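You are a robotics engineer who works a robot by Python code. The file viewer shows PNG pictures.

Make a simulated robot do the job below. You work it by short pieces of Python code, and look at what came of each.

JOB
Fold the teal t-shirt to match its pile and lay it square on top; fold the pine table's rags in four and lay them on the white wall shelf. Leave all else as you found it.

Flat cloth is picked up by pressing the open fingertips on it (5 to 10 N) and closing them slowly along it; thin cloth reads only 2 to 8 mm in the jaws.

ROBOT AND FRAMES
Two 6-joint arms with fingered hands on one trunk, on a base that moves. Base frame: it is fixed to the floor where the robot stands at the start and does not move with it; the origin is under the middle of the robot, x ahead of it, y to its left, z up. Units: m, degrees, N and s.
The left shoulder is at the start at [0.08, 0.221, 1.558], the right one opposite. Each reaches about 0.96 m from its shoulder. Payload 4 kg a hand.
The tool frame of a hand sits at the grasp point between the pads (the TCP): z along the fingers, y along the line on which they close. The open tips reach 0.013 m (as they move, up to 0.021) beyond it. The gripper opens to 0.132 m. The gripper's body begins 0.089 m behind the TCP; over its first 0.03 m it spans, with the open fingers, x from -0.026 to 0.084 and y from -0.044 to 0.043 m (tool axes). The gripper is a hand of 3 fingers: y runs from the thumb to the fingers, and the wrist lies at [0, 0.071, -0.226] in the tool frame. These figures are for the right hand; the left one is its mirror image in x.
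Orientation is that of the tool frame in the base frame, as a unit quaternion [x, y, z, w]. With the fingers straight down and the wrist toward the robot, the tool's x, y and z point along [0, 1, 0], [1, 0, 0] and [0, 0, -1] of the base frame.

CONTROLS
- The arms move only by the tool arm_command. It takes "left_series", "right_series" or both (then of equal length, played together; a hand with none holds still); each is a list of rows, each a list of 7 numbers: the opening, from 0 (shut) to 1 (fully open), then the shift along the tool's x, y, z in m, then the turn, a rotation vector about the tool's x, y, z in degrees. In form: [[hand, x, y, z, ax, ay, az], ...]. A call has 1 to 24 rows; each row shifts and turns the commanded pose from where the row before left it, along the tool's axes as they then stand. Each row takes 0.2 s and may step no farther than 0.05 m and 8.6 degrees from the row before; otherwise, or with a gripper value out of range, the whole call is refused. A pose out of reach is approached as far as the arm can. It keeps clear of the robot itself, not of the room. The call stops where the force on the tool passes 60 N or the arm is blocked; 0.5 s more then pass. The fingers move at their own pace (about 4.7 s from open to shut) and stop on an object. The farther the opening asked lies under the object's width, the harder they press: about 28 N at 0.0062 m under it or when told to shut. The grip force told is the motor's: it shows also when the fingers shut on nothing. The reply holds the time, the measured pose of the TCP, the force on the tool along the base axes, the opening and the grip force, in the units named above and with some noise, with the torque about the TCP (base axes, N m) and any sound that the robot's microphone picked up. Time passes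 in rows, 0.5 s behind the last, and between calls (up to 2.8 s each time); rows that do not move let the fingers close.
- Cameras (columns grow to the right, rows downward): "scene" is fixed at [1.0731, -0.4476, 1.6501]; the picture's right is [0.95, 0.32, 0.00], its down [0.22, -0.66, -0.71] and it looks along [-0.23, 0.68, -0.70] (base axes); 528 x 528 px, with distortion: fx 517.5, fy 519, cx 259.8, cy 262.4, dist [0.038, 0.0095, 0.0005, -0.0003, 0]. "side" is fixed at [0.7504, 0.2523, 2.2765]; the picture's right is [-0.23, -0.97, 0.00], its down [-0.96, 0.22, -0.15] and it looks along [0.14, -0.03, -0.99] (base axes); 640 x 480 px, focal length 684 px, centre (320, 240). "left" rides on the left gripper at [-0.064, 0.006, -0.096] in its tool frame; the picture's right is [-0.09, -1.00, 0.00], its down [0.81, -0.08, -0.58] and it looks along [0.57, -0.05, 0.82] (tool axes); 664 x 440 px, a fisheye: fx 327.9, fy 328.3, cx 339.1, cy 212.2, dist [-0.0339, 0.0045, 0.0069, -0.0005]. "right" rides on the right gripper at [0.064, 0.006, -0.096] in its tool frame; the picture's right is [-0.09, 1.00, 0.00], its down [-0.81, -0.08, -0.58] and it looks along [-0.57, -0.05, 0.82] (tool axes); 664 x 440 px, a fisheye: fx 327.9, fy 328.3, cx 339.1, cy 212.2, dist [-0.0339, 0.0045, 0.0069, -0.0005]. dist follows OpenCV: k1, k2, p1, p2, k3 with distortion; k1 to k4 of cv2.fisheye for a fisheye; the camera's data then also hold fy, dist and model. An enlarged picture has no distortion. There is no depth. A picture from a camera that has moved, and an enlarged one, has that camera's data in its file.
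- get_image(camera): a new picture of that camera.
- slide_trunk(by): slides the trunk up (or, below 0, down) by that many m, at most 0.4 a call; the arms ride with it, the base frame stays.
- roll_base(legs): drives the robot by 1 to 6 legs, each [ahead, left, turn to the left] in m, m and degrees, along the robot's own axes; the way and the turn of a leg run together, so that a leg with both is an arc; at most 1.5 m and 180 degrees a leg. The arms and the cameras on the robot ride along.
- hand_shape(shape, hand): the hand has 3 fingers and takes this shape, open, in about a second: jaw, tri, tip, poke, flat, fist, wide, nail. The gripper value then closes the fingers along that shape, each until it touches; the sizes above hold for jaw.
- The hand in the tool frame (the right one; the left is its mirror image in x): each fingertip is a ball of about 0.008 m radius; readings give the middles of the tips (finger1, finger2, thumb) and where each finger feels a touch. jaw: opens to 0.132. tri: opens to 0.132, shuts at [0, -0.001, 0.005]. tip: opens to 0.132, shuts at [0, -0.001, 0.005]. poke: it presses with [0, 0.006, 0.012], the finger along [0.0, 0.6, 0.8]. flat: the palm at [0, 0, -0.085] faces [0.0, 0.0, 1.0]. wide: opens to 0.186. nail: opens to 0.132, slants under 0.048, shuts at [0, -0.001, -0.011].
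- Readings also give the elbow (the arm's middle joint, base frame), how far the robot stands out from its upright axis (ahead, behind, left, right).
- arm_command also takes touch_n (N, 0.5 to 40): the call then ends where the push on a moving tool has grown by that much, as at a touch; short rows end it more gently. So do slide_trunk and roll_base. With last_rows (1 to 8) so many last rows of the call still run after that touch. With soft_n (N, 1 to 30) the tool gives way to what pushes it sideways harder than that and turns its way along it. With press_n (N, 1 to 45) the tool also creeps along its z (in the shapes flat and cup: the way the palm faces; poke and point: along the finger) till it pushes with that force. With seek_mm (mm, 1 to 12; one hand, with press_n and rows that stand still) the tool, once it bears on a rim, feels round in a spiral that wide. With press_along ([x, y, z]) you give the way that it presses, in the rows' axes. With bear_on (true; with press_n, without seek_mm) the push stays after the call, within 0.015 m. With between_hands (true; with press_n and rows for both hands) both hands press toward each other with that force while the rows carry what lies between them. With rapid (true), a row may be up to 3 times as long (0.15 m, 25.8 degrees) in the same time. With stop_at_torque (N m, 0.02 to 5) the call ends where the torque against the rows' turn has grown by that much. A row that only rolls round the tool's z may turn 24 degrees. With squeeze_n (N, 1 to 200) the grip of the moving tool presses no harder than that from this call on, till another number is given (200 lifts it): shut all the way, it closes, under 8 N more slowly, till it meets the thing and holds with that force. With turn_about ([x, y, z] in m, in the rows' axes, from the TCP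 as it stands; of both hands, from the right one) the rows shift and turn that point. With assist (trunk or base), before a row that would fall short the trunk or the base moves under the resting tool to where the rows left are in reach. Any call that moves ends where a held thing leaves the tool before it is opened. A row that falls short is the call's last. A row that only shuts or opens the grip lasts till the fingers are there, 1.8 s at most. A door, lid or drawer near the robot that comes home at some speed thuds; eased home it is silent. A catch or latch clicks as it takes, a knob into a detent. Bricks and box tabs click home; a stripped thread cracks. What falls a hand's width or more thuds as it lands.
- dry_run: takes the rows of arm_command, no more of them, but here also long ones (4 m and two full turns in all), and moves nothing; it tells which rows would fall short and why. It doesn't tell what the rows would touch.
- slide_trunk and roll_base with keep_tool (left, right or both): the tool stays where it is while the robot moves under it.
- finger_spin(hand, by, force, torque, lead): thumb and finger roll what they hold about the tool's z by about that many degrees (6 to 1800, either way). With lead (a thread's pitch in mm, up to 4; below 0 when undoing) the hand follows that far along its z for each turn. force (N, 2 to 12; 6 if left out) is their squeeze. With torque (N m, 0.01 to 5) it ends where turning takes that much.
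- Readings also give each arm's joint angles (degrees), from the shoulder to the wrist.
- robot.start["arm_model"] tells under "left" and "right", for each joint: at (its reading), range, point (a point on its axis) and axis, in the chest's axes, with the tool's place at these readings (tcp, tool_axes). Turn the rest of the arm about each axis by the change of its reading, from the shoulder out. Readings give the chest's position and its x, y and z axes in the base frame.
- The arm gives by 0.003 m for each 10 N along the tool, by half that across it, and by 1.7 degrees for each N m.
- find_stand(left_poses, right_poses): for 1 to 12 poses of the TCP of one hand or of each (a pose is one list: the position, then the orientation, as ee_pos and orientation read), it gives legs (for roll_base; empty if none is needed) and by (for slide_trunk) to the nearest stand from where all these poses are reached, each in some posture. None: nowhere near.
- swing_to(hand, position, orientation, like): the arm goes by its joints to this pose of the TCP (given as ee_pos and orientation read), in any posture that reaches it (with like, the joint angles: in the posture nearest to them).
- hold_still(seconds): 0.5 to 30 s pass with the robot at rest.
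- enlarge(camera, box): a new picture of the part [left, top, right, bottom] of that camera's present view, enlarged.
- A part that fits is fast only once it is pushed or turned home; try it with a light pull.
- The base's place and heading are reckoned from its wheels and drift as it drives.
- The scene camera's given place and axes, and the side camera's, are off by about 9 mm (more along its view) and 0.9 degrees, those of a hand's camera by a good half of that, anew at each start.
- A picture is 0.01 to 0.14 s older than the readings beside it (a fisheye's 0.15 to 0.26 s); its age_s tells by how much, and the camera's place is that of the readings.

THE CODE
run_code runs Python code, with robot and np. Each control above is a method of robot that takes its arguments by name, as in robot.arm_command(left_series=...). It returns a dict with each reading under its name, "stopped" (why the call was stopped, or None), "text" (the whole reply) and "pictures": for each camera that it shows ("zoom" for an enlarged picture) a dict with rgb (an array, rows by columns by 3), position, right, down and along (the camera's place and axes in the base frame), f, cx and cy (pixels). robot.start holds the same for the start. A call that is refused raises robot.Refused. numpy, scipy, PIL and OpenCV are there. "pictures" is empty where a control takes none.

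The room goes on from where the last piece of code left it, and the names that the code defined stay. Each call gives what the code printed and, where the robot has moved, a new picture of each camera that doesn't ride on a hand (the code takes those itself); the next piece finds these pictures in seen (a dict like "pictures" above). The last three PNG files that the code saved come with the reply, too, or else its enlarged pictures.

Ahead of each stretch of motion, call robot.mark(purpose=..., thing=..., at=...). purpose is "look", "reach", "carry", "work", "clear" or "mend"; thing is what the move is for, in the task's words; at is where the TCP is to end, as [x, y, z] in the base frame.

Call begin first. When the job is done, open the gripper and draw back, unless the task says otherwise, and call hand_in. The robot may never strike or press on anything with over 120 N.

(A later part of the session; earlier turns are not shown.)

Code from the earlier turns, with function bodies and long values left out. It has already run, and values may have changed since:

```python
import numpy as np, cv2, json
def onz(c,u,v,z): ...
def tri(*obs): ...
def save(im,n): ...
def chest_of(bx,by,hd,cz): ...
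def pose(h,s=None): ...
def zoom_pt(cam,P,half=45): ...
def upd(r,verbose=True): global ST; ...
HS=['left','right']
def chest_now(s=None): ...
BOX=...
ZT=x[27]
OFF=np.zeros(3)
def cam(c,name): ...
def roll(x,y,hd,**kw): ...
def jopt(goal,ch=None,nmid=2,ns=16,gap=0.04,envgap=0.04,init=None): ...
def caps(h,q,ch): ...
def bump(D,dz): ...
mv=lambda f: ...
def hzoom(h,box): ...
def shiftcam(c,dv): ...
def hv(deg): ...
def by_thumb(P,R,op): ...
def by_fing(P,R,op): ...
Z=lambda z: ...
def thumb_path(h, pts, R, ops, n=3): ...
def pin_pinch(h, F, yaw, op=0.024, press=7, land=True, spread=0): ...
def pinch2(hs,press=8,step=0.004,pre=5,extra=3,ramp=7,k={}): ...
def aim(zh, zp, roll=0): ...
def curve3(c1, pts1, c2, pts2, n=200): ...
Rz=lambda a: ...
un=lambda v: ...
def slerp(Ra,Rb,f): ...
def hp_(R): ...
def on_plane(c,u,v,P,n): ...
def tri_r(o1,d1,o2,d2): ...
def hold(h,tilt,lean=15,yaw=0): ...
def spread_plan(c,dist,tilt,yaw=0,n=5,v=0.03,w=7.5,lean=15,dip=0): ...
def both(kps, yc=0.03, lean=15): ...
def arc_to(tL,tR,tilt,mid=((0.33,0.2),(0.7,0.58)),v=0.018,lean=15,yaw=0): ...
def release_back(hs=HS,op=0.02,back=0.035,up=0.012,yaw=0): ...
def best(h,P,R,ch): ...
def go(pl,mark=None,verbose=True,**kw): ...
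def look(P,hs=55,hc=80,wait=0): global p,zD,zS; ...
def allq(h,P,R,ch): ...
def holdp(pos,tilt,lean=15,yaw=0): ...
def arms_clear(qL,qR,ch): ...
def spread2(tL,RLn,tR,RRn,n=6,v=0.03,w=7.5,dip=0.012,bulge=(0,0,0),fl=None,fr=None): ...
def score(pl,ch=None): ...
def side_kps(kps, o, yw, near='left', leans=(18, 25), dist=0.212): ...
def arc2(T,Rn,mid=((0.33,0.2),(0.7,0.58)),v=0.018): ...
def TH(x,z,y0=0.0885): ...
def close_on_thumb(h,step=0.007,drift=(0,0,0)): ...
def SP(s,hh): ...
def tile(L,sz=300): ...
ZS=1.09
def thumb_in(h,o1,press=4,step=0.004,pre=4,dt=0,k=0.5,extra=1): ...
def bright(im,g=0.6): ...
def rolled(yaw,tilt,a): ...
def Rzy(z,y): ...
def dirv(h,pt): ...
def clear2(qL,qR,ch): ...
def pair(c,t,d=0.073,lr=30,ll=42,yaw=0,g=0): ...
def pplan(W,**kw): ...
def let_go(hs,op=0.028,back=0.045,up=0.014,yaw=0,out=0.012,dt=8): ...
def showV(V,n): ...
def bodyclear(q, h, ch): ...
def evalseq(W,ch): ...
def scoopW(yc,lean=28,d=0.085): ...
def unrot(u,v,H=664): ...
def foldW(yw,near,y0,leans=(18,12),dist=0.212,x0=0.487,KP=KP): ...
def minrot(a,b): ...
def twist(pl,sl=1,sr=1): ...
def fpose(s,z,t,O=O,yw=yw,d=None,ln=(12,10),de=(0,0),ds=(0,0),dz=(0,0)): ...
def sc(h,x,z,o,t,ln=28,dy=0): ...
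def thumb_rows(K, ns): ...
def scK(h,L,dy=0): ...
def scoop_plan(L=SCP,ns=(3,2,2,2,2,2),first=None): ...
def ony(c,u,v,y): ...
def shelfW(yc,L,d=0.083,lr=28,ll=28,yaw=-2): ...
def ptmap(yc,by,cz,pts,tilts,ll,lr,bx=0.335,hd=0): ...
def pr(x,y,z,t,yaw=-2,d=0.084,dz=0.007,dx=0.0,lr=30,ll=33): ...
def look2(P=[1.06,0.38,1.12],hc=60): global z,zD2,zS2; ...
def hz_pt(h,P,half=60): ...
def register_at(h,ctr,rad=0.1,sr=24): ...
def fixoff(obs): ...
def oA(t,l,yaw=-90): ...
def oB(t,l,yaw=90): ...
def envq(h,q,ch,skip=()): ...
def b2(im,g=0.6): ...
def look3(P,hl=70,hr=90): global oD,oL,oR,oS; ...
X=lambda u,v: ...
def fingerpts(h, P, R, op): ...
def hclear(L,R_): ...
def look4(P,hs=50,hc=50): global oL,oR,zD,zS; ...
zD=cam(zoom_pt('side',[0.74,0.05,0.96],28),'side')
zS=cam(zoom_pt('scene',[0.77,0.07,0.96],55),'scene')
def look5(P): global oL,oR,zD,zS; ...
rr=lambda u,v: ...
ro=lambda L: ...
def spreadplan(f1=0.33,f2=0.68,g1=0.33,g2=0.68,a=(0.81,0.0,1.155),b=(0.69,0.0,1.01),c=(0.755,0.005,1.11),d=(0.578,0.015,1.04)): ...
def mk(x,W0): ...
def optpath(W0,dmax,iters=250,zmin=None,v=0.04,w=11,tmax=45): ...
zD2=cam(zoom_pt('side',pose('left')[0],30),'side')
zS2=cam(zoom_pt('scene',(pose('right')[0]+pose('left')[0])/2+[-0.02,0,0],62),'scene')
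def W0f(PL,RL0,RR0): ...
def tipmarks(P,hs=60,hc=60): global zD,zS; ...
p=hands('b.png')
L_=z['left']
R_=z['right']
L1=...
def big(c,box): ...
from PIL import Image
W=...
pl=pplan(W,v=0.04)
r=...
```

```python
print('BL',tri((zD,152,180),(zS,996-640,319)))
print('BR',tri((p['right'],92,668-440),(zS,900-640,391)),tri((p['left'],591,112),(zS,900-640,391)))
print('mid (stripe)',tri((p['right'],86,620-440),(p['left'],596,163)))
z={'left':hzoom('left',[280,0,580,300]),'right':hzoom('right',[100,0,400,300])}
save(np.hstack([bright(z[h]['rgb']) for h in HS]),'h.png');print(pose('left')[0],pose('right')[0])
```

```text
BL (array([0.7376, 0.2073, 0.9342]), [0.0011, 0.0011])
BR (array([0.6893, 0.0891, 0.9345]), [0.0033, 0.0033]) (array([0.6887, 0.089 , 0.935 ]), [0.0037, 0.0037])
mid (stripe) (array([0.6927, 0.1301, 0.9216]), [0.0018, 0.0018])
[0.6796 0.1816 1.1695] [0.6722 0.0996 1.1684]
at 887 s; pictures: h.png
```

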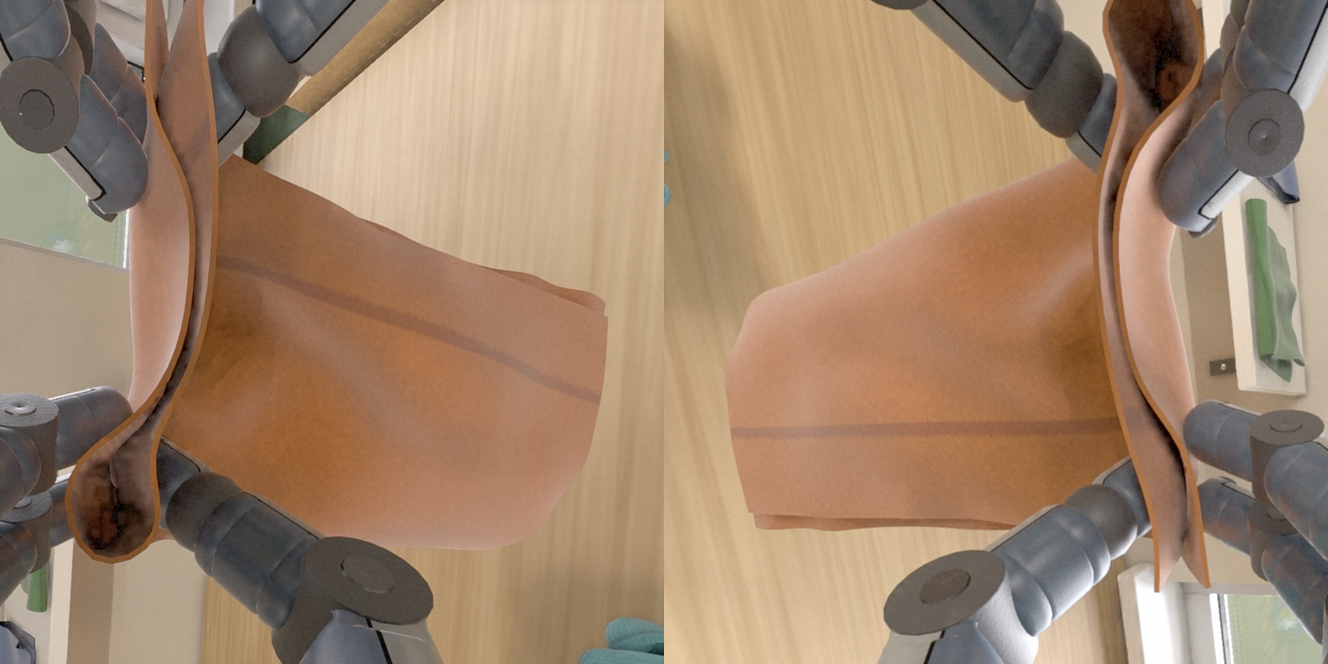

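```python
robot.mark(purpose='carry',thing='orange rag',at=[0.835,0.465,1.17])
roll(0.335,0.36,10)
def pr(x,y,z,t,yaw=-2,d=0.082,dz=0.0,dx=0.0,lr=31,ll=29):
    a,b=pair((x,y,z),t,d,lr,ll,yaw);o=Z(dz/2)-hv(yaw)*dx/2
    return (a[0]-o,a[1],0),(b[0]+o,b[1],0)
W=[pr(0.885,0.54,1.24,78,1),pr(0.945,0.56,1.275,81),pr(1.005,0.56,1.293,80),pr(1.05,0.559,1.30,76)]
pl=pplan(W,v=0.03)
r=go(pl,('work','orange rag','right'))
def look2(P,hc=60):
    global zS2,zD2,z
    zS2=cam(zoom_pt('scene',P,hc),'scene');zD2=cam(zoom_pt('side',[P[0],P[1]+0.01,1.09],60),'side');save(np.hstack([bright(zS2['rgb']),np.pad(bright(zD2['rgb']),((0,48),(0,0),(0,0)))]),'c.png')
    z={'left':hzoom('left',[340,20,664,344]),'right':hzoom('right',[0,20,324,344])}
    save(np.hstack([bright(z[h]['rgb']) for h in HS]),'h.png')
look2([1.05,0.55,1.14],60)
```

```text
t 889.6 stopped None
  left [0.8224 0.5478 1.1708] F [1.4, 3.3, -1.3] open 0.0 ff 28.2 q [0.2, -11.8, 0.0, 125.2, 25.2, -89.8, -26.3]
  right [0.8297 0.4665 1.1694] F [0.9, 2.6, -2.7] open 0.0 ff 27.9 q [-26.9, -11.2, 0.0, 124.6, 6.8, -80.1, 6.9]
[0.3312, 0.3618, 10.5] []
rows 12 bad [] 0 margin {'left': (20, 4, 10), 'right': (23, 2, 0)} dq {'left': 5, 'right': 4} arms (np.float64(0.033), 'cam', 'cam', 4) env (np.float64(0.123), 'L', 'fing', 'wall', 11) qend {'left': [3, 30, 92, 29, -95, -32], 'right': [-20, 25, 99, 5, -86, 6]}
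t 893.8 stopped None
  left [1.0521 0.6014 1.2994] F [0.3, 2.8, -1.4] open 0.0 ff 28.0 q [2.9, 28.6, 0.0, 93.7, 29.2, -95.4, -31.4]
  right [1.0485 0.5189 1.3002] F [1.4, 3.8, -3.4] open 0.0 ff 28.0 q [-19.9, 24.1, 0.0, 101.3, 4.4, -86.9, 5.9]
  >> ["left joints allow a turn about the tool's z of: [120.0, -210.0]", "right joints allow a turn about the tool's z of: [150.0, -170.0]"]
at 895 s; pictures: scene, side, c.png, h.png
```

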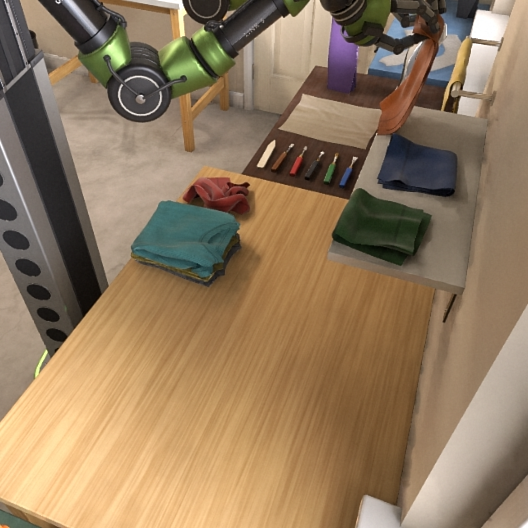

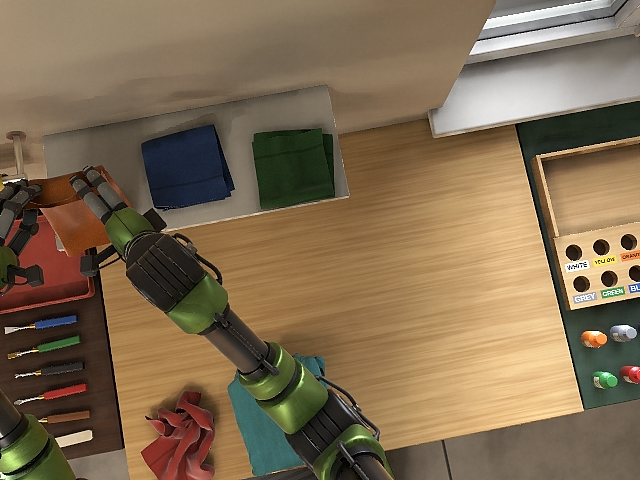

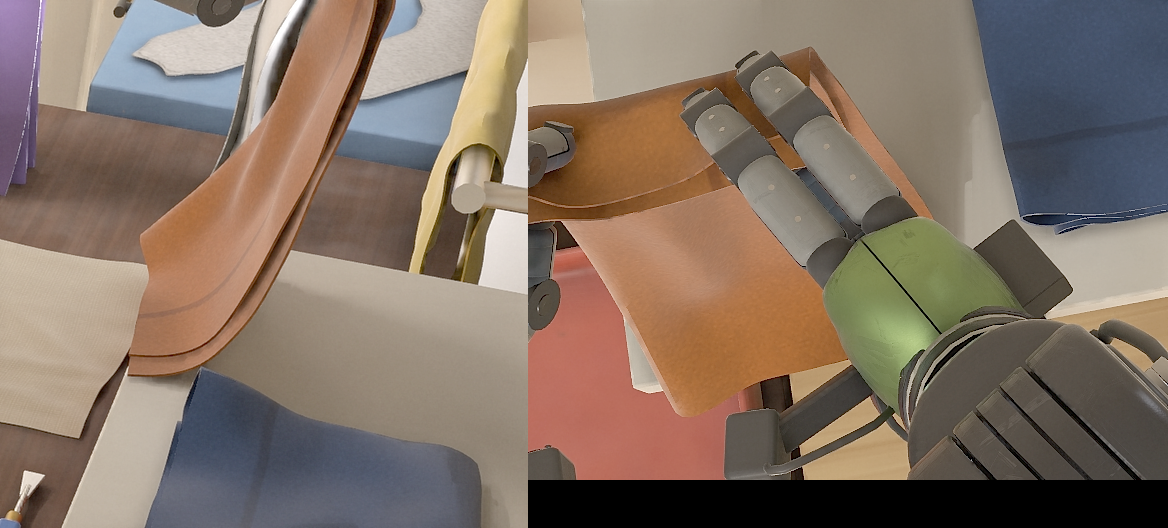

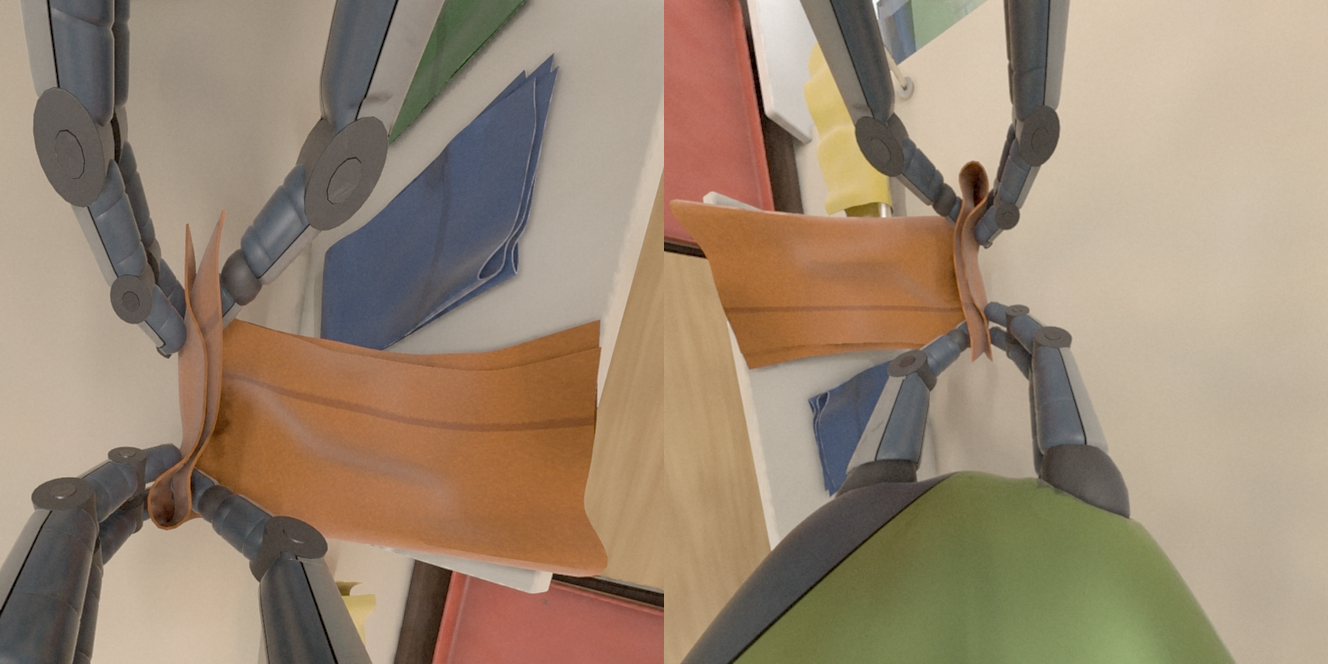

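```python
print(onz(zS2,128,375,ZS+0.002),onz(zS2,131,356,ZS+0.005),onz(zD2,685-528,415,ZS+0.005),onz(zD2,635-528,390,ZS))
W=[pr(1.075,0.554,1.302,74),pr(1.096,0.552,1.286,70),pr(1.118,0.551,1.258,65)]
pl=pplan(W,v=0.018)
r=go(pl,('work','orange rag','right'))
look2([1.08,0.55,1.12],60)
```

```text
[1.0013 0.5068 1.092 ] [1.0002 0.5186 1.095 ] [0.9856 0.6364 1.095 ] [1.0021 0.6573 1.09  ]
rows 6 bad [] 0 margin {'left': (20, 4, 0), 'right': (27, 4, 2)} dq {'left': 6, 'right': 4} arms (np.float64(0.033), 'cam', 'cam', 0) env (np.float64(0.051), 'L', 'fing', 'wall', 5) qend {'left': [0, 42, 67, 26, -93, -31], 'right': [-14, 35, 81, 12, -87, 4]}
t 896.9 stopped None
  left [1.1192 0.5918 1.2578] F [-0.1, 1.8, 0.0] open 0.0 ff 28.4 q [0.0, 41.7, 0.0, 68.9, 26.1, -94.2, -30.3]
  right [1.1162 0.5094 1.2586] F [0.6, 3.5, -2.8] open 0.0 ff 28.4 q [-14.3, 34.1, 0.0, 82.3, 11.9, -87.6, 4.0]
  >> ["left joints allow a turn about the tool's z of: [130.0, -200.0]", "right joints allow a turn about the tool's z of: [160.0, -170.0]"]
at 897 s; pictures: scene, side, c.png, h.png
```

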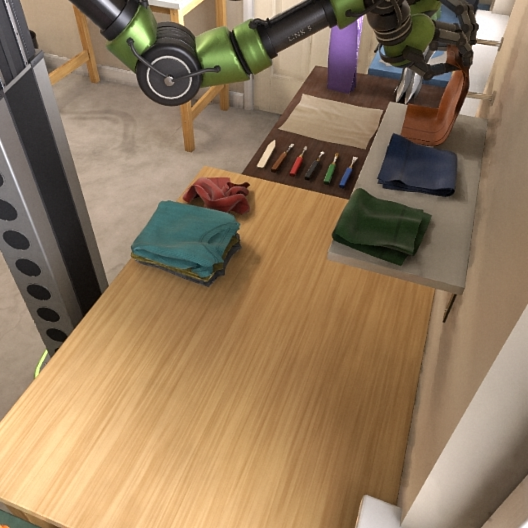

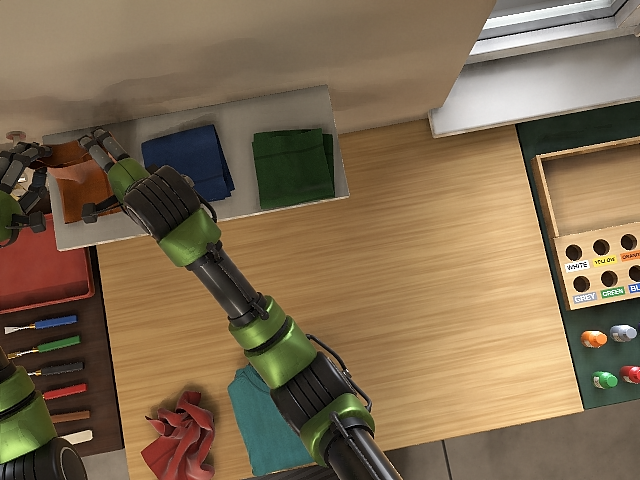

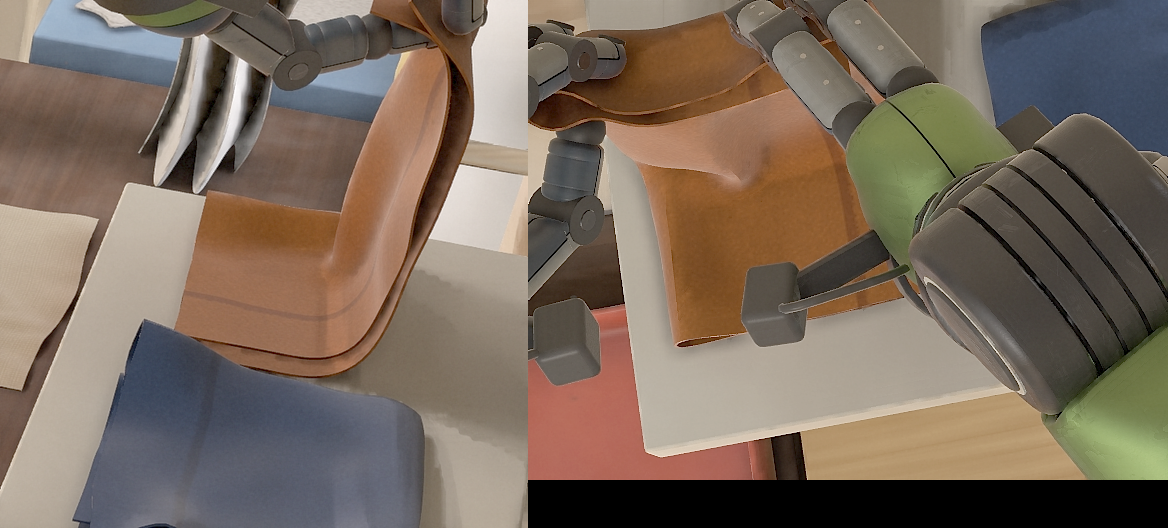

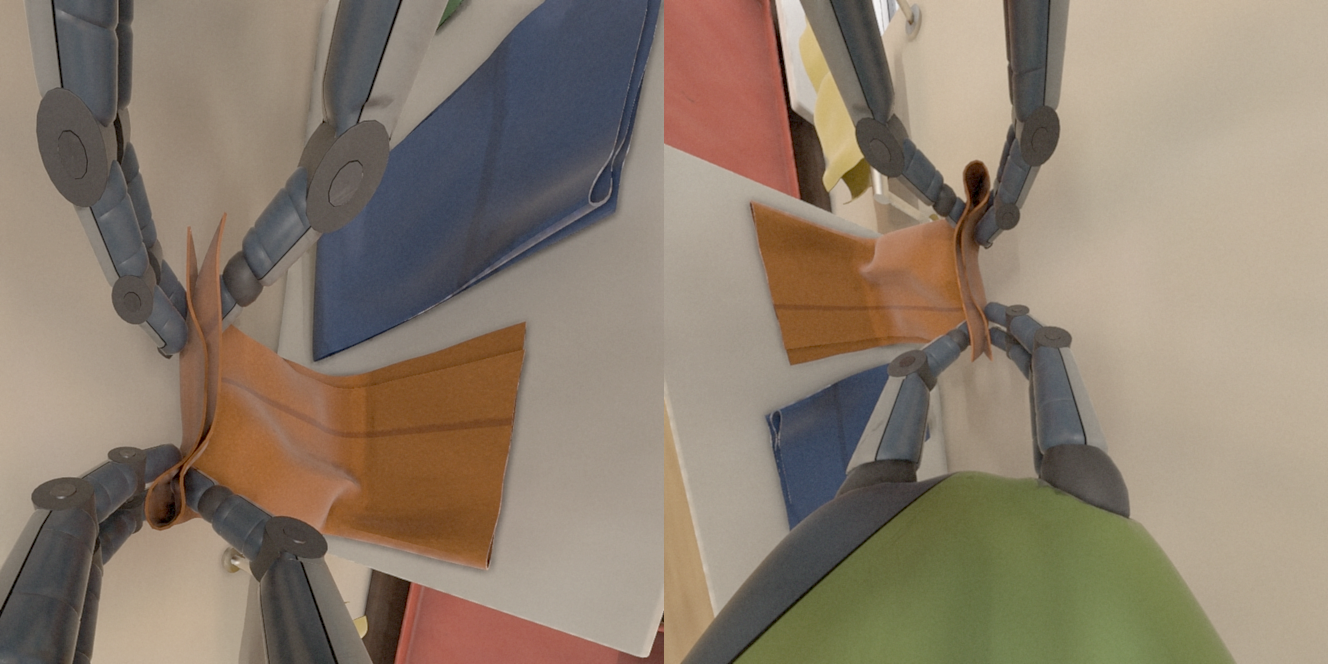

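```python
print('crease end',onz(zD2,676-528,347,ZS+0.004),onz(z['left'],488,569,ZS+0.004),onz(z['right'],751-664,202,ZS+0.004),onz(zS2,207,191,ZS+0.007))
print('free corner low',onz(z['left'],525,322,ZS+0.002),onz(z['right'],790-664,365,ZS+0.002),'upper',onz(z['left'],523,347,ZS+0.005),onz(z['right'],787-664,349,ZS+0.005),onz(zS2,175,331,ZS+0.005),'edge',onz(zD2,900-528,299,ZS+0.005))
print('on',onz(z['left'],400,550,ZS+0.005),onz(z['left'],370,372,ZS+0.002),onz(zD2,655-528,215,ZS+0.005))
print('shelf FL',onz(z['left'],648,657,ZS),onz(zD2,647-528,453,ZS),'back edge',onz(z['left'],280,355,ZS),onz(z['right'],944-664,450,ZS))
for h,P in (('left',tri((z['left'],165,530),(z['right'],974-664,160))),('right',tri((z['left'],190,227),(z['right'],991-664,360))),('right',tri((z['left'],226,213),(z['right'],974-664,361)))):
    print(h,P[1],np.round(pose(h)[1].T@(P[0]-pose(h)[0]),4),np.round(P[0]-pose(h)[0],4))
```

```text
crease end [1.0448 0.6359 1.094 ] [1.0456 0.6259 1.094 ] [1.0479 0.6241 1.094 ] [1.044 0.646 1.097]
free corner low [1.0475 0.4908 1.092 ] [1.0482 0.4895 1.092 ] upper [1.0464 0.5051 1.095 ] [1.0482 0.5043 1.095 ] [1.0474 0.5147 1.095 ] edge [1.0442 0.5369 1.095 ]
on [1.0822 0.6262 1.095 ] [1.1148 0.4922 1.092 ] [1.1044 0.6347 1.095 ]
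shelf FL [1.0038 0.6485 1.09  ] [1.0025 0.6572 1.09  ] back edge [1.2023 0.4414 1.09  ] [1.1992 0.2698 1.09  ]
left [0.0008, 0.0008] [ 0.0038  0.0047 -0.0275] [-0.0175  0.0174  0.0137]
right [0.0006, 0.0006] [-0.0133  0.0043 -0.0225] [-0.0103 -0.0227  0.0091]
right [0.0003, 0.0003] [-0.0069 -0.007  -0.0289] [-0.0229 -0.02    0.0025]
at 897 s; pictures: none, as the robot has not moved
```

```python
BOX['wall']=([1.203,-1,0],[2,2,3])
W=[pr(1.143,0.553,1.225,58,yaw=-1),pr(1.163,0.556,1.186,51,yaw=-1),pr(1.15,0.559,1.175,48,yaw=-1),pr(1.119,0.561,1.163,46,yaw=-1),pr(1.095,0.561,1.141,45,yaw=-1),pr(1.086,0.561,1.124,44,yaw=-1)]
pl=pplan(W,v=0.02)
r=go(pl,('work','orange rag','right'))
look2([1.11,0.55,1.11],55)
```

```text
rows 12 bad [('left', 5, np.float64(0.008)), ('left', 7, np.float64(1.052)), ('left', 8, np.float64(1.047)), ('left', 9, np.float64(1.048))] 6 margin {'left': (0, 2, 7), 'right': (26, 4, 8)} dq {'left': 141, 'right': 8} arms (np.float64(0.032), 'cam', 'cam', 5) env (np.float64(0.004), 'R', 'fing', 'shelf', 11) qend {'left': [-17, 80, 2, 164, -115, -172], 'right': [-14, 38, 60, 21, -88, 5]}
NOT RUN left hand would fall short: row 6 (row 6: the arm is stretched; short by 0.009 m and 2.0 degrees; another posture of the arm reaches the last pose; with assist the robot looks for a place from which the rows are in reach)
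left fingertips at the last pose, as now bent (base frame): [[1.089, 0.589, 1.129], [1.099, 0.61, 1.121], [1.084, 0.6, 1.117]]
right fingertips at the last pose, as now bent (base frame): [[1.09, 0.533, 1.129], [1.098, 0.513, 1.119], [1.082, 0.523, 1.114]]
at 897 s; pictures: scene, side, c.png, h.png
```

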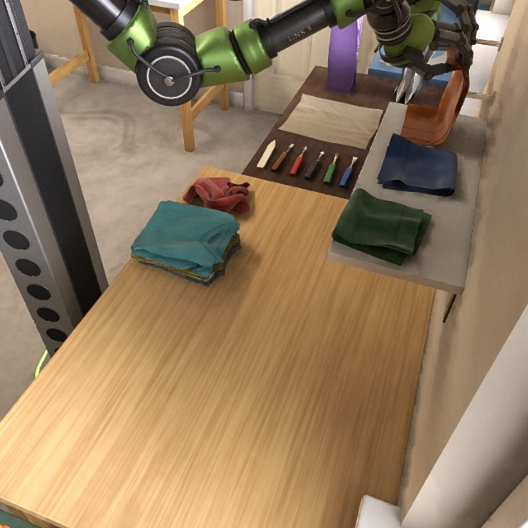

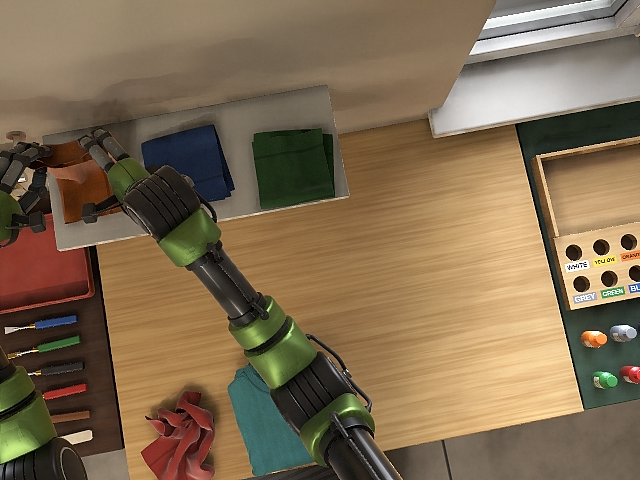

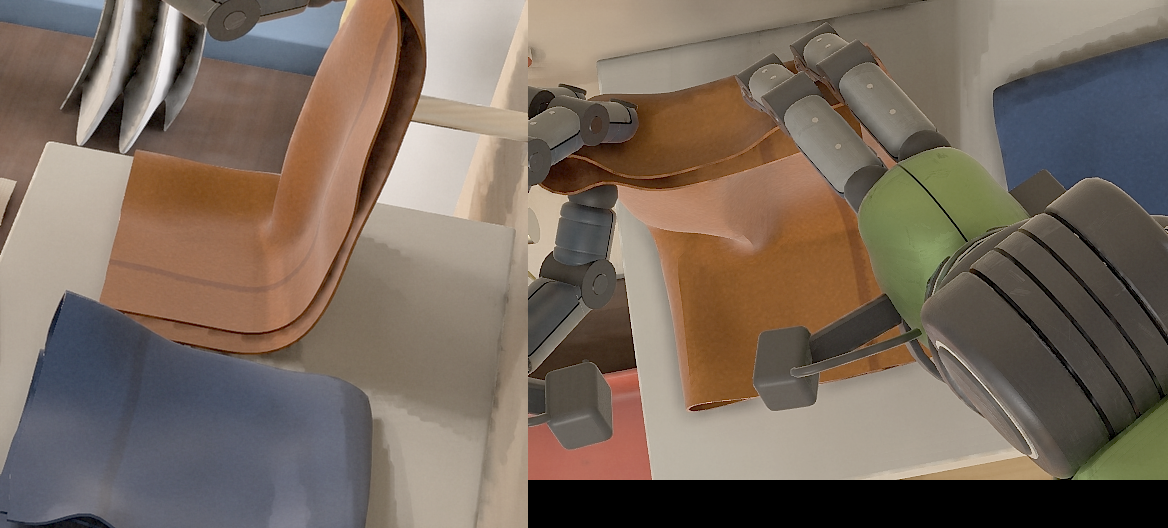

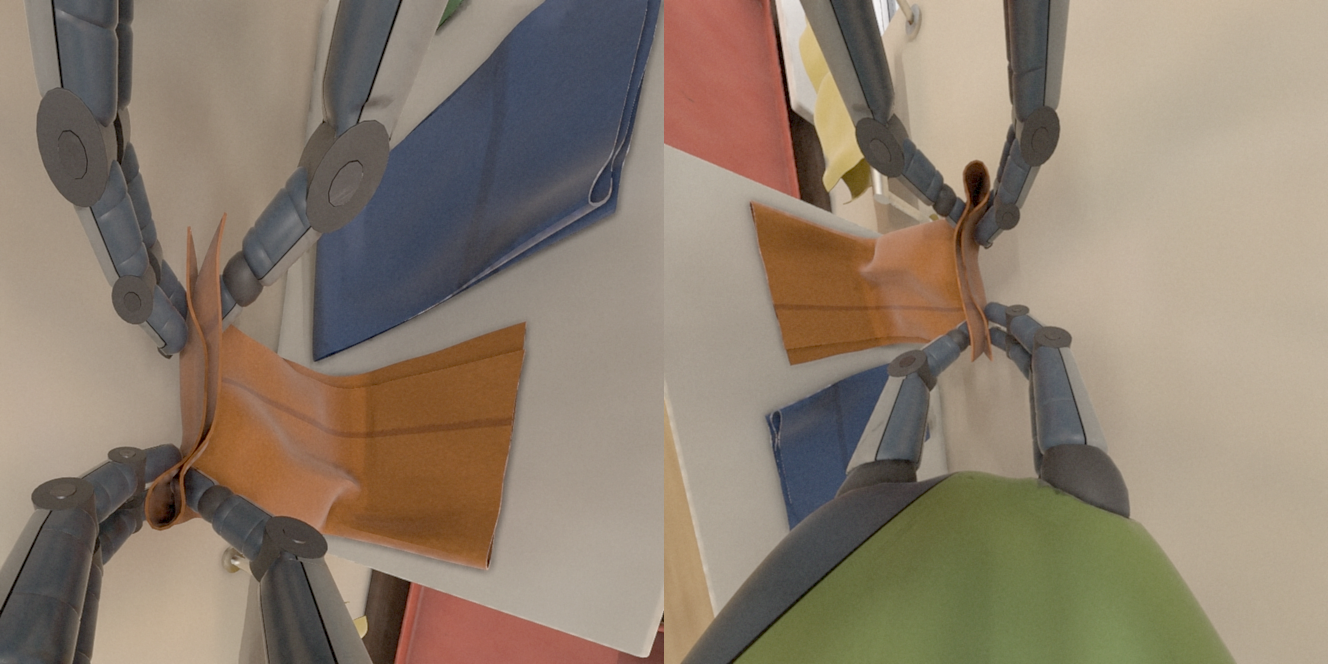

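```python
W=[pr(1.141,0.553,1.225,63,yaw=-1),pr(1.159,0.556,1.186,61,yaw=-1),pr(1.146,0.559,1.174,56,yaw=-1),pr(1.118,0.561,1.163,50,yaw=-1),pr(1.095,0.561,1.141,46,yaw=-1),pr(1.086,0.561,1.124,44,yaw=-1)]
pl=pplan(W,v=0.02)
r=go(pl,('work','orange rag','right'))
look2([1.11,0.55,1.11],55)
```

```text
rows 11 bad [] 0 margin {'left': (20, 4, 9), 'right': (27, 4, 8)} dq {'left': 9, 'right': 6} arms (np.float64(0.033), 'cam', 'cam', 2) env (np.float64(0.004), 'L', 'fing', 'shelf', 10) qend {'left': [0, 47, 43, 21, -94, -30], 'right': [-14, 38, 60, 21, -88, 5]}
t 900.6 stopped None
  left [1.0869 0.6018 1.124 ] F [0.3, 1.9, -0.3] open 0.0 ff 27.9 q [0.1, 46.1, 0.0, 45.7, 21.5, -95.5, -30.0]
  right [1.0857 0.5196 1.1231] F [0.8, 2.5, -1.3] open 0.0 ff 27.8 q [-13.7, 36.8, 0.0, 62.0, 20.7, -88.7, 5.4]
  >> ["left joints allow a turn about the tool's z of: [140.0, -200.0]", "right joints allow a turn about the tool's z of: [160.0, -180.0]"]
at 901 s; pictures: scene, side, c.png, h.png
```

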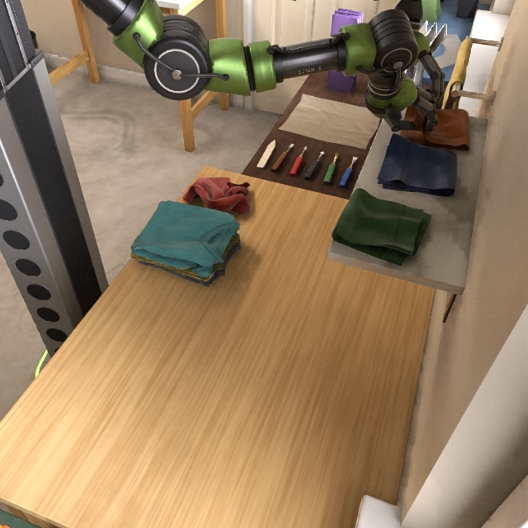

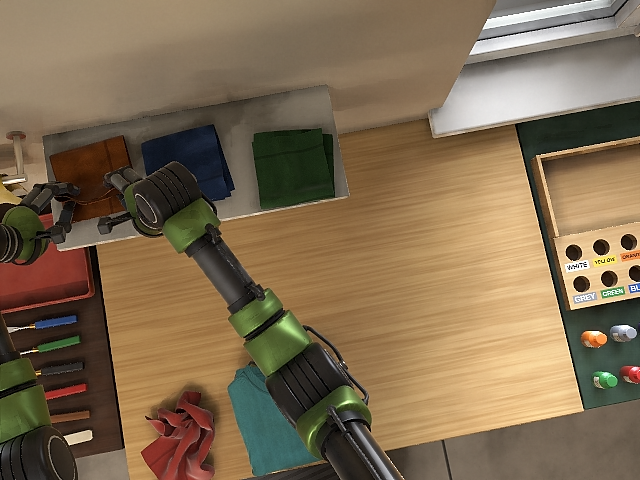

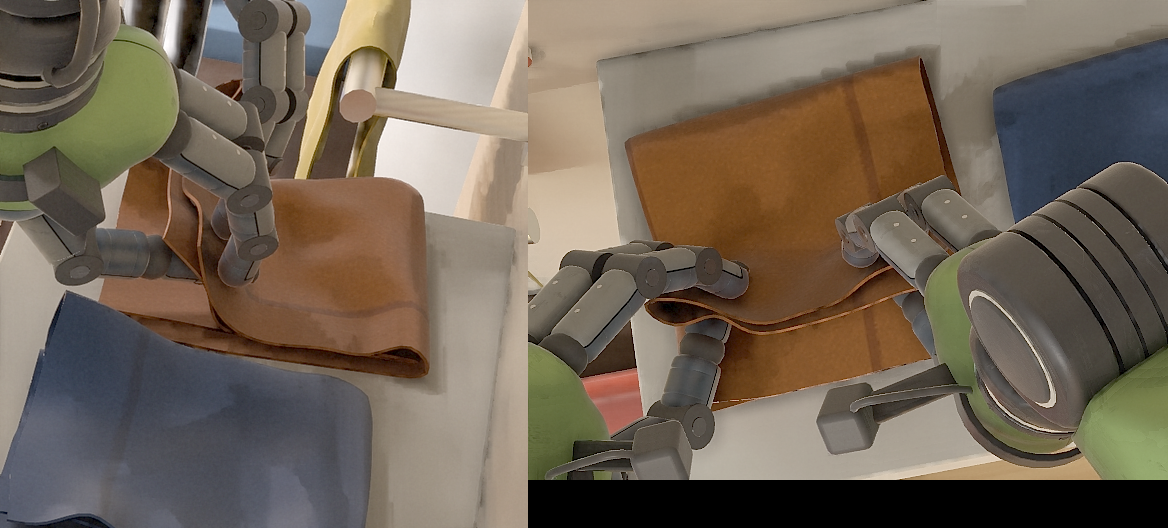

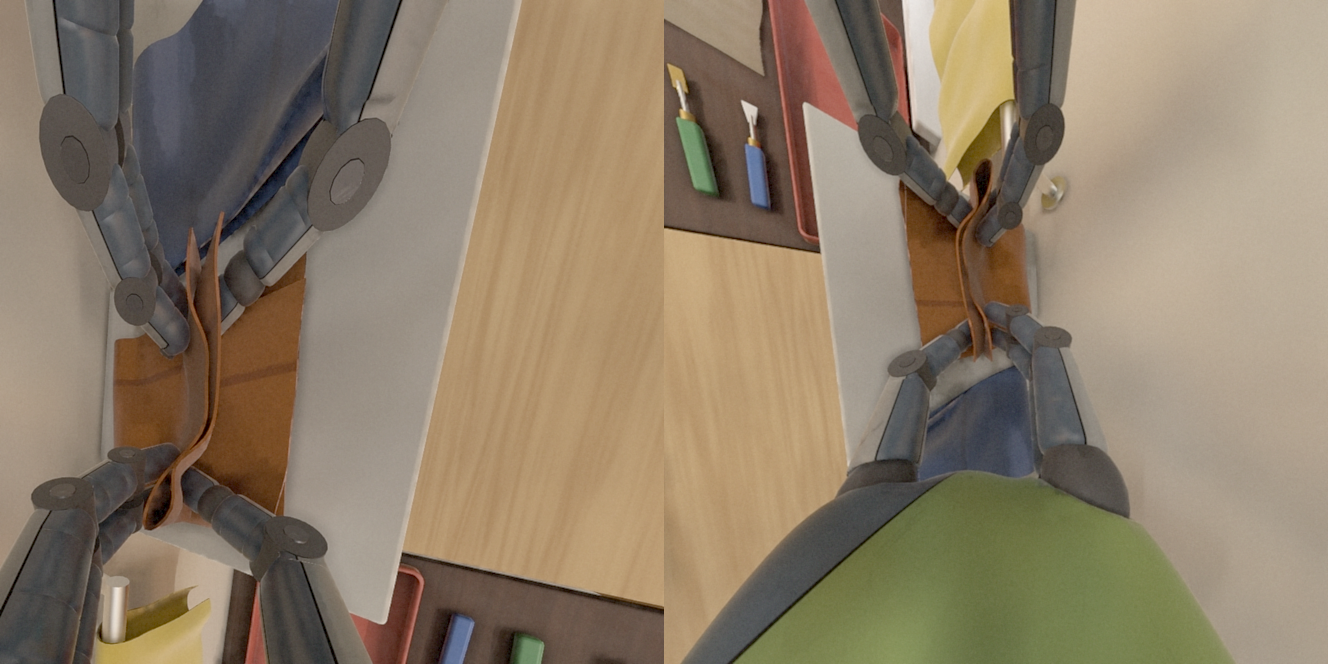

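```python
print(onz(zD2,628-528,142,ZS+0.01),onz(zD2,920-528,58,ZS+0.01))
pl=let_go(HS,op=0.026,back=0.06,up=0.016,yaw=-2,out=0.006,dt=7)
for h in HS: pl[h]=[(P-Z(0.003),R,g) for P,R,g in pl[h]]
r=go(pl,('clear','orange rag','right'))
look2([1.11,0.55,1.11],55)
```

```text
[1.1673 0.6396 1.1   ] [1.1769 0.5079 1.1   ]
rows 7 bad [] 0 margin {'left': (12, 4, 5), 'right': (22, 4, 5)} dq {'left': 9, 'right': 7} arms (np.float64(0.033), 'cam', 'cam', 0) env (np.float64(0.004), 'R', 'fing', 'shelf', 0) qend {'left': [3, 29, 77, 24, -103, -29], 'right': [-17, 23, 86, 17, -92, 10]}
t 902.5 stopped None
  left [1.0175 0.6103 1.1478] F [0.4, 2.2, -1.1] open 0.0274 ff 0.0 q [2.7, 28.9, 0.0, 77.8, 23.5, -104.2, -28.7]
  right [1.0164 0.516  1.1465] F [0.9, 2.3, -1.7] open 0.027 ff 0.2 q [-17.5, 23.0, 0.0, 86.6, 16.6, -92.4, 9.9]
  >> ["left joints allow a turn about the tool's z of: [140.0, -200.0]", "right joints allow a turn about the tool's z of: [160.0, -190.0]"]
at 903 s; pictures: scene, side, c.png, h.png
```

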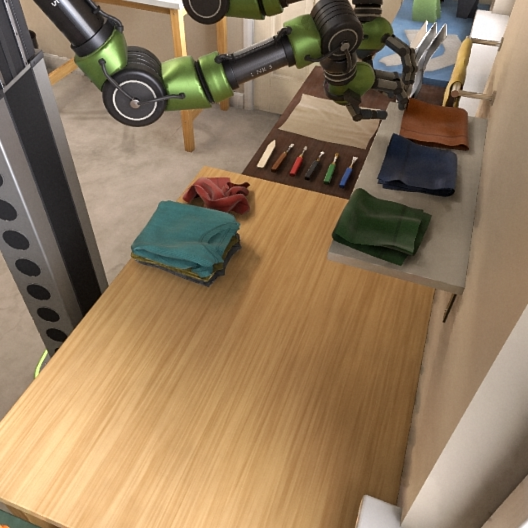

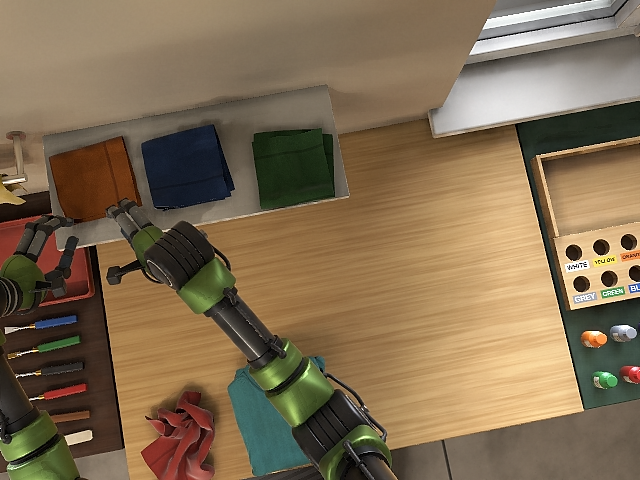

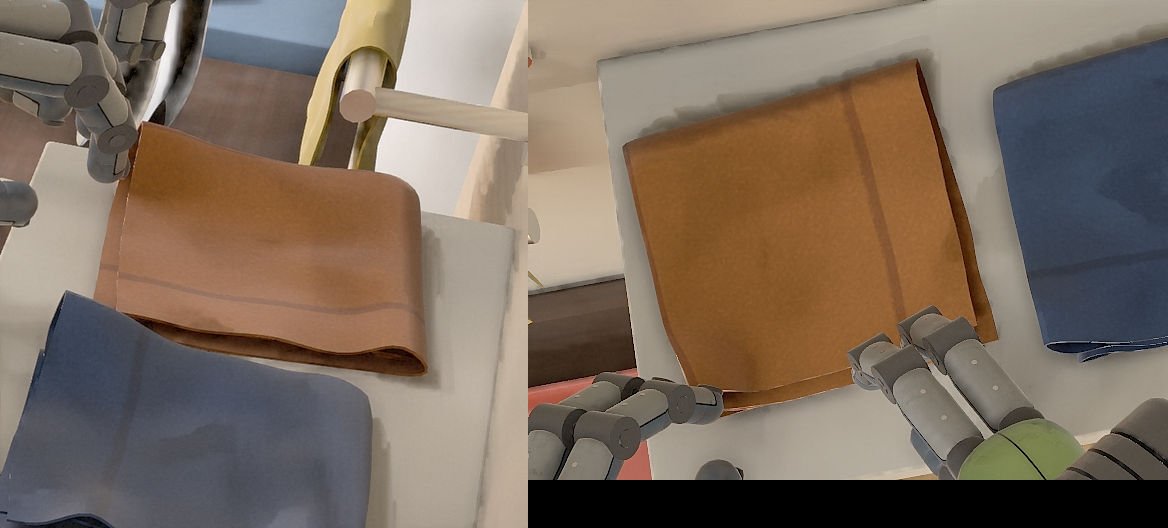

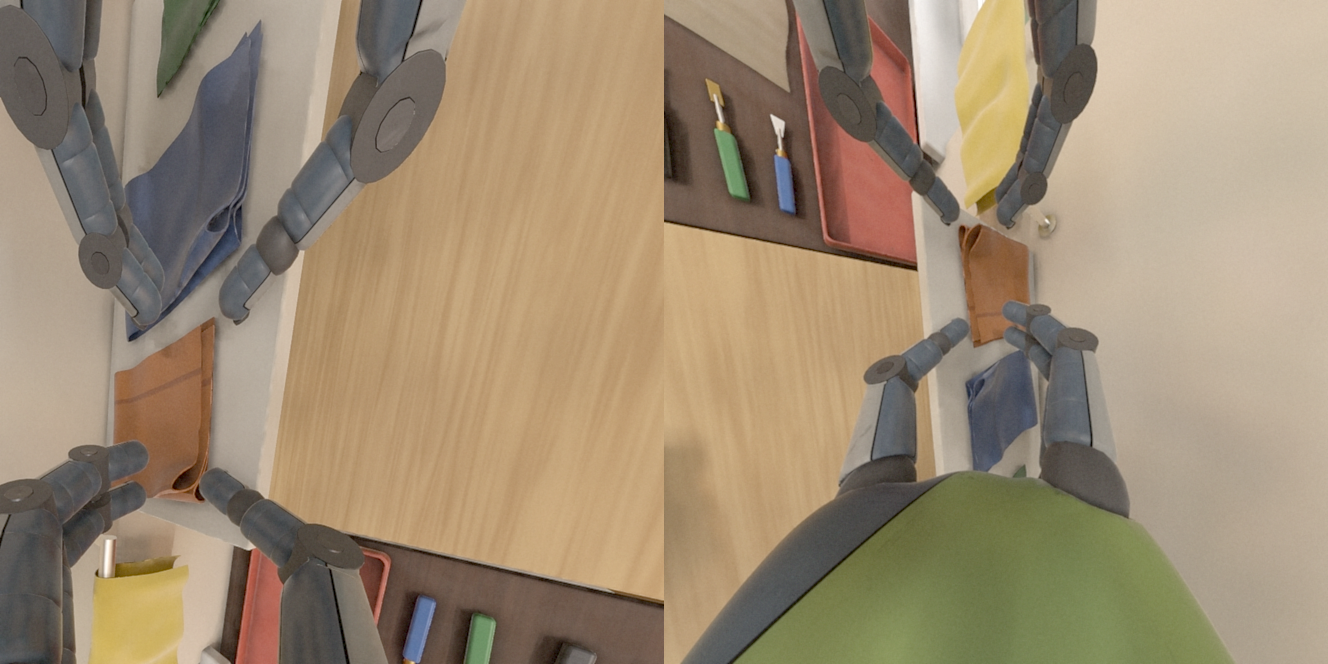

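```python
BOX['orange']=([1.04,0.485,1.09],[1.18,0.635,1.115])
PRd=[0.615,0.585,0.80]
rD=cam(zoom_pt('side',PRd,50),'side');rS=cam(zoom_pt('scene',PRd,42),'scene')
save(np.array(Image.fromarray(b2(rD['rgb'],0.75)).resize((1280,960),Image.LANCZOS)),'a.png');save(np.array(Image.fromarray(b2(rS['rgb'],0.75)).resize((1056,1056),Image.LANCZOS)),'b.png')
```

```text
at 903 s; pictures: a.png, b.png
```

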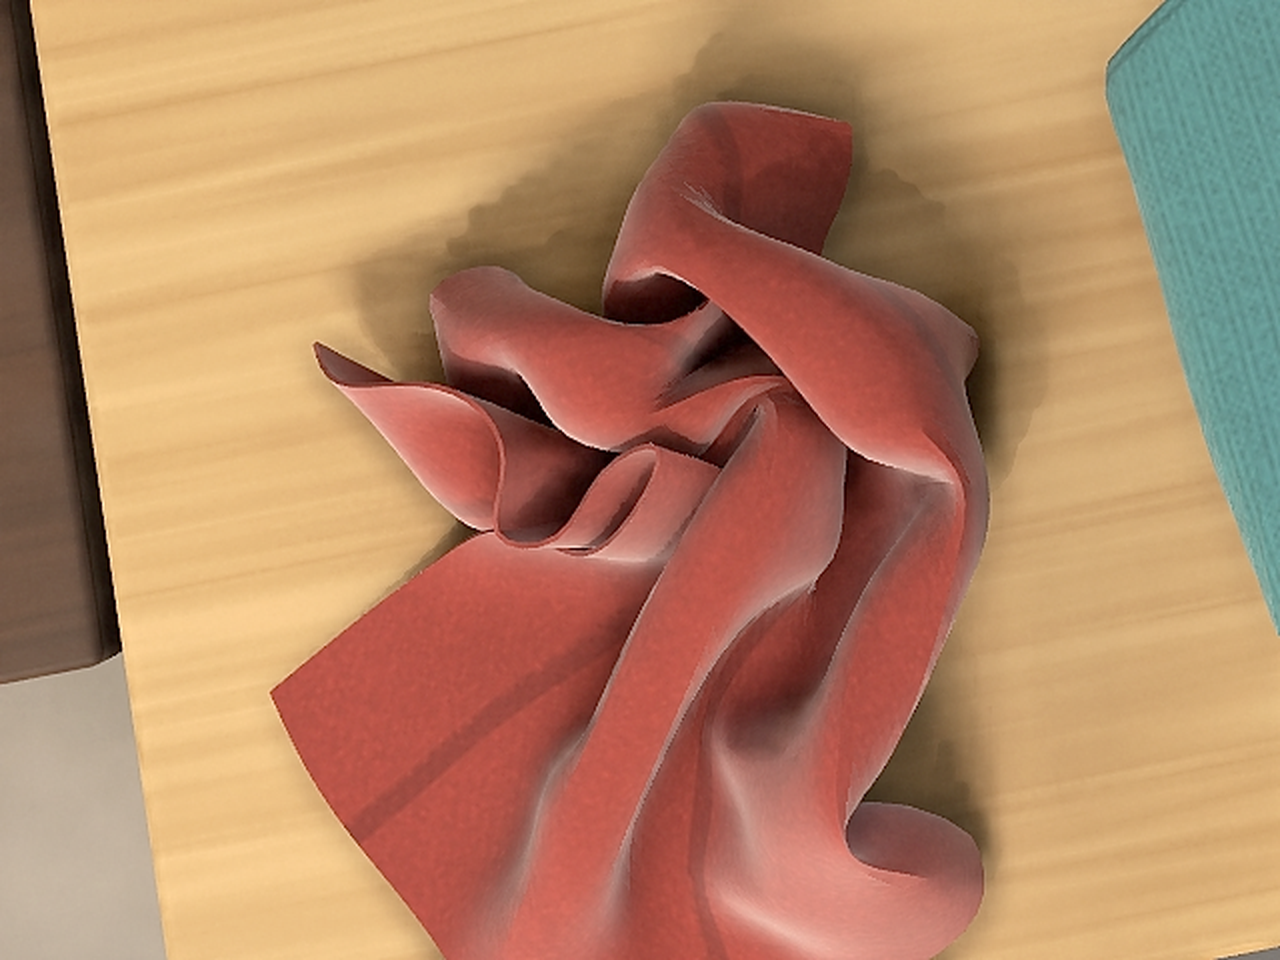

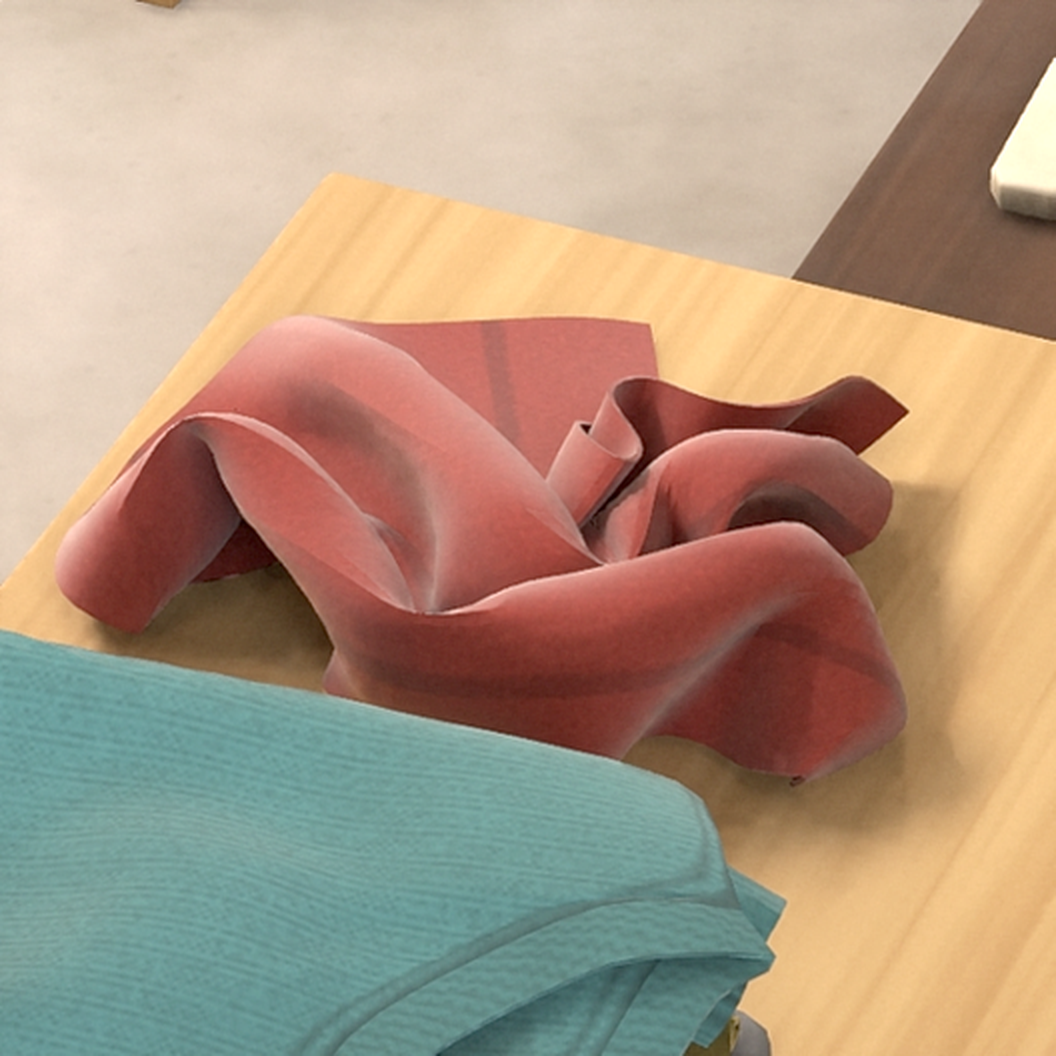

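```python
D_=lambda u,v:(rD,u/2-0.25,v/2-0.25);S_=lambda u,v:(rS,u/2-0.25,v/2-0.25)
print(OFF)
print('E',tri(D_(315,343),S_(907,411)));print('F',tri(D_(271,692),S_(650,324)),onz(*D_(271,692),ZT+0.002))
h2=lambda L:[(u/2-0.25,v/2-0.25) for u,v in L]
print('top edge');ce=curve3(rD,h2([(328,372),(345,385),(400,383),(445,388),(485,410),(500,470),(500,530)]),rS,h2([(907,411),(880,390),(858,377),(830,385),(790,400),(750,405),(700,395),(660,382),(630,378),(612,392)]))
print('lower edge');cl_=curve3(rD,h2([(350,360),(390,379)]),rS,h2([(907,411),(880,432),(855,452),(820,480)]))
print('F edges',[np.round(onz(*D_(u,v),ZT+0.002),3) for u,v in ((380,605),(470,540),(320,790),(430,945))])
print('left table edge',[np.round(onz(*D_(u,v),ZT),3) for u,v in ((30,0),(120,650),(165,955))],'dark corner',onz(*D_(103,662),ZT),onz(*D_(0,682),ZT),onz(*S_(793,278),ZT),'table corner',onz(*S_(335,173),ZT))
```

```text
[0.0004 0.0027 0.    ]
E (array([0.6792, 0.6392, 0.791 ]), [0.0004, 0.0004])
F (array([0.6076, 0.6657, 0.7783]), [0.0007, 0.0007]) [0.6075 0.6639 0.7839]
top edge
(163.75, 185.75) [435. 192.] [0.6726 0.6353 0.7993] 0.0
(172.25, 192.25) [425. 189.] [0.6693 0.6313 0.8028] 0.0001
(199.75, 191.25) [410. 194.] [0.6674 0.6179 0.8091] 0.0
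(222.25, 193.75) [396. 199.] [0.6645 0.6078 0.8127] 0.0001
(242.25, 204.75) [375. 202.] [0.6583 0.5996 0.8154] 0.0
(249.75, 234.75) [346. 196.] [0.6453 0.5987 0.816 ] 0.0001
(249.75, 264.75) [322. 190.] [0.6329 0.6015 0.8143] 0.0001
lower edge
(174.75, 179.75) [436. 219.] [0.6733 0.6336 0.786 ] 0.0
(194.75, 189.25) [417. 234.] [0.6671 0.627  0.7811] 0.0
F edges [array([0.62 , 0.637, 0.784]), array([0.63 , 0.616, 0.784]), array([0.585, 0.657, 0.784]), array([0.548, 0.64 , 0.784])]
left table edge [array([0.765, 0.69 , 0.782]), array([0.623, 0.695, 0.782]), array([0.558, 0.697, 0.782])] dark corner [0.6216 0.6991 0.7819] [0.6224 0.7219 0.7819] [0.6344 0.6888 0.7819] table corner [0.5204 0.6913 0.7819]
at 903 s; pictures: none, as the robot has not moved
```

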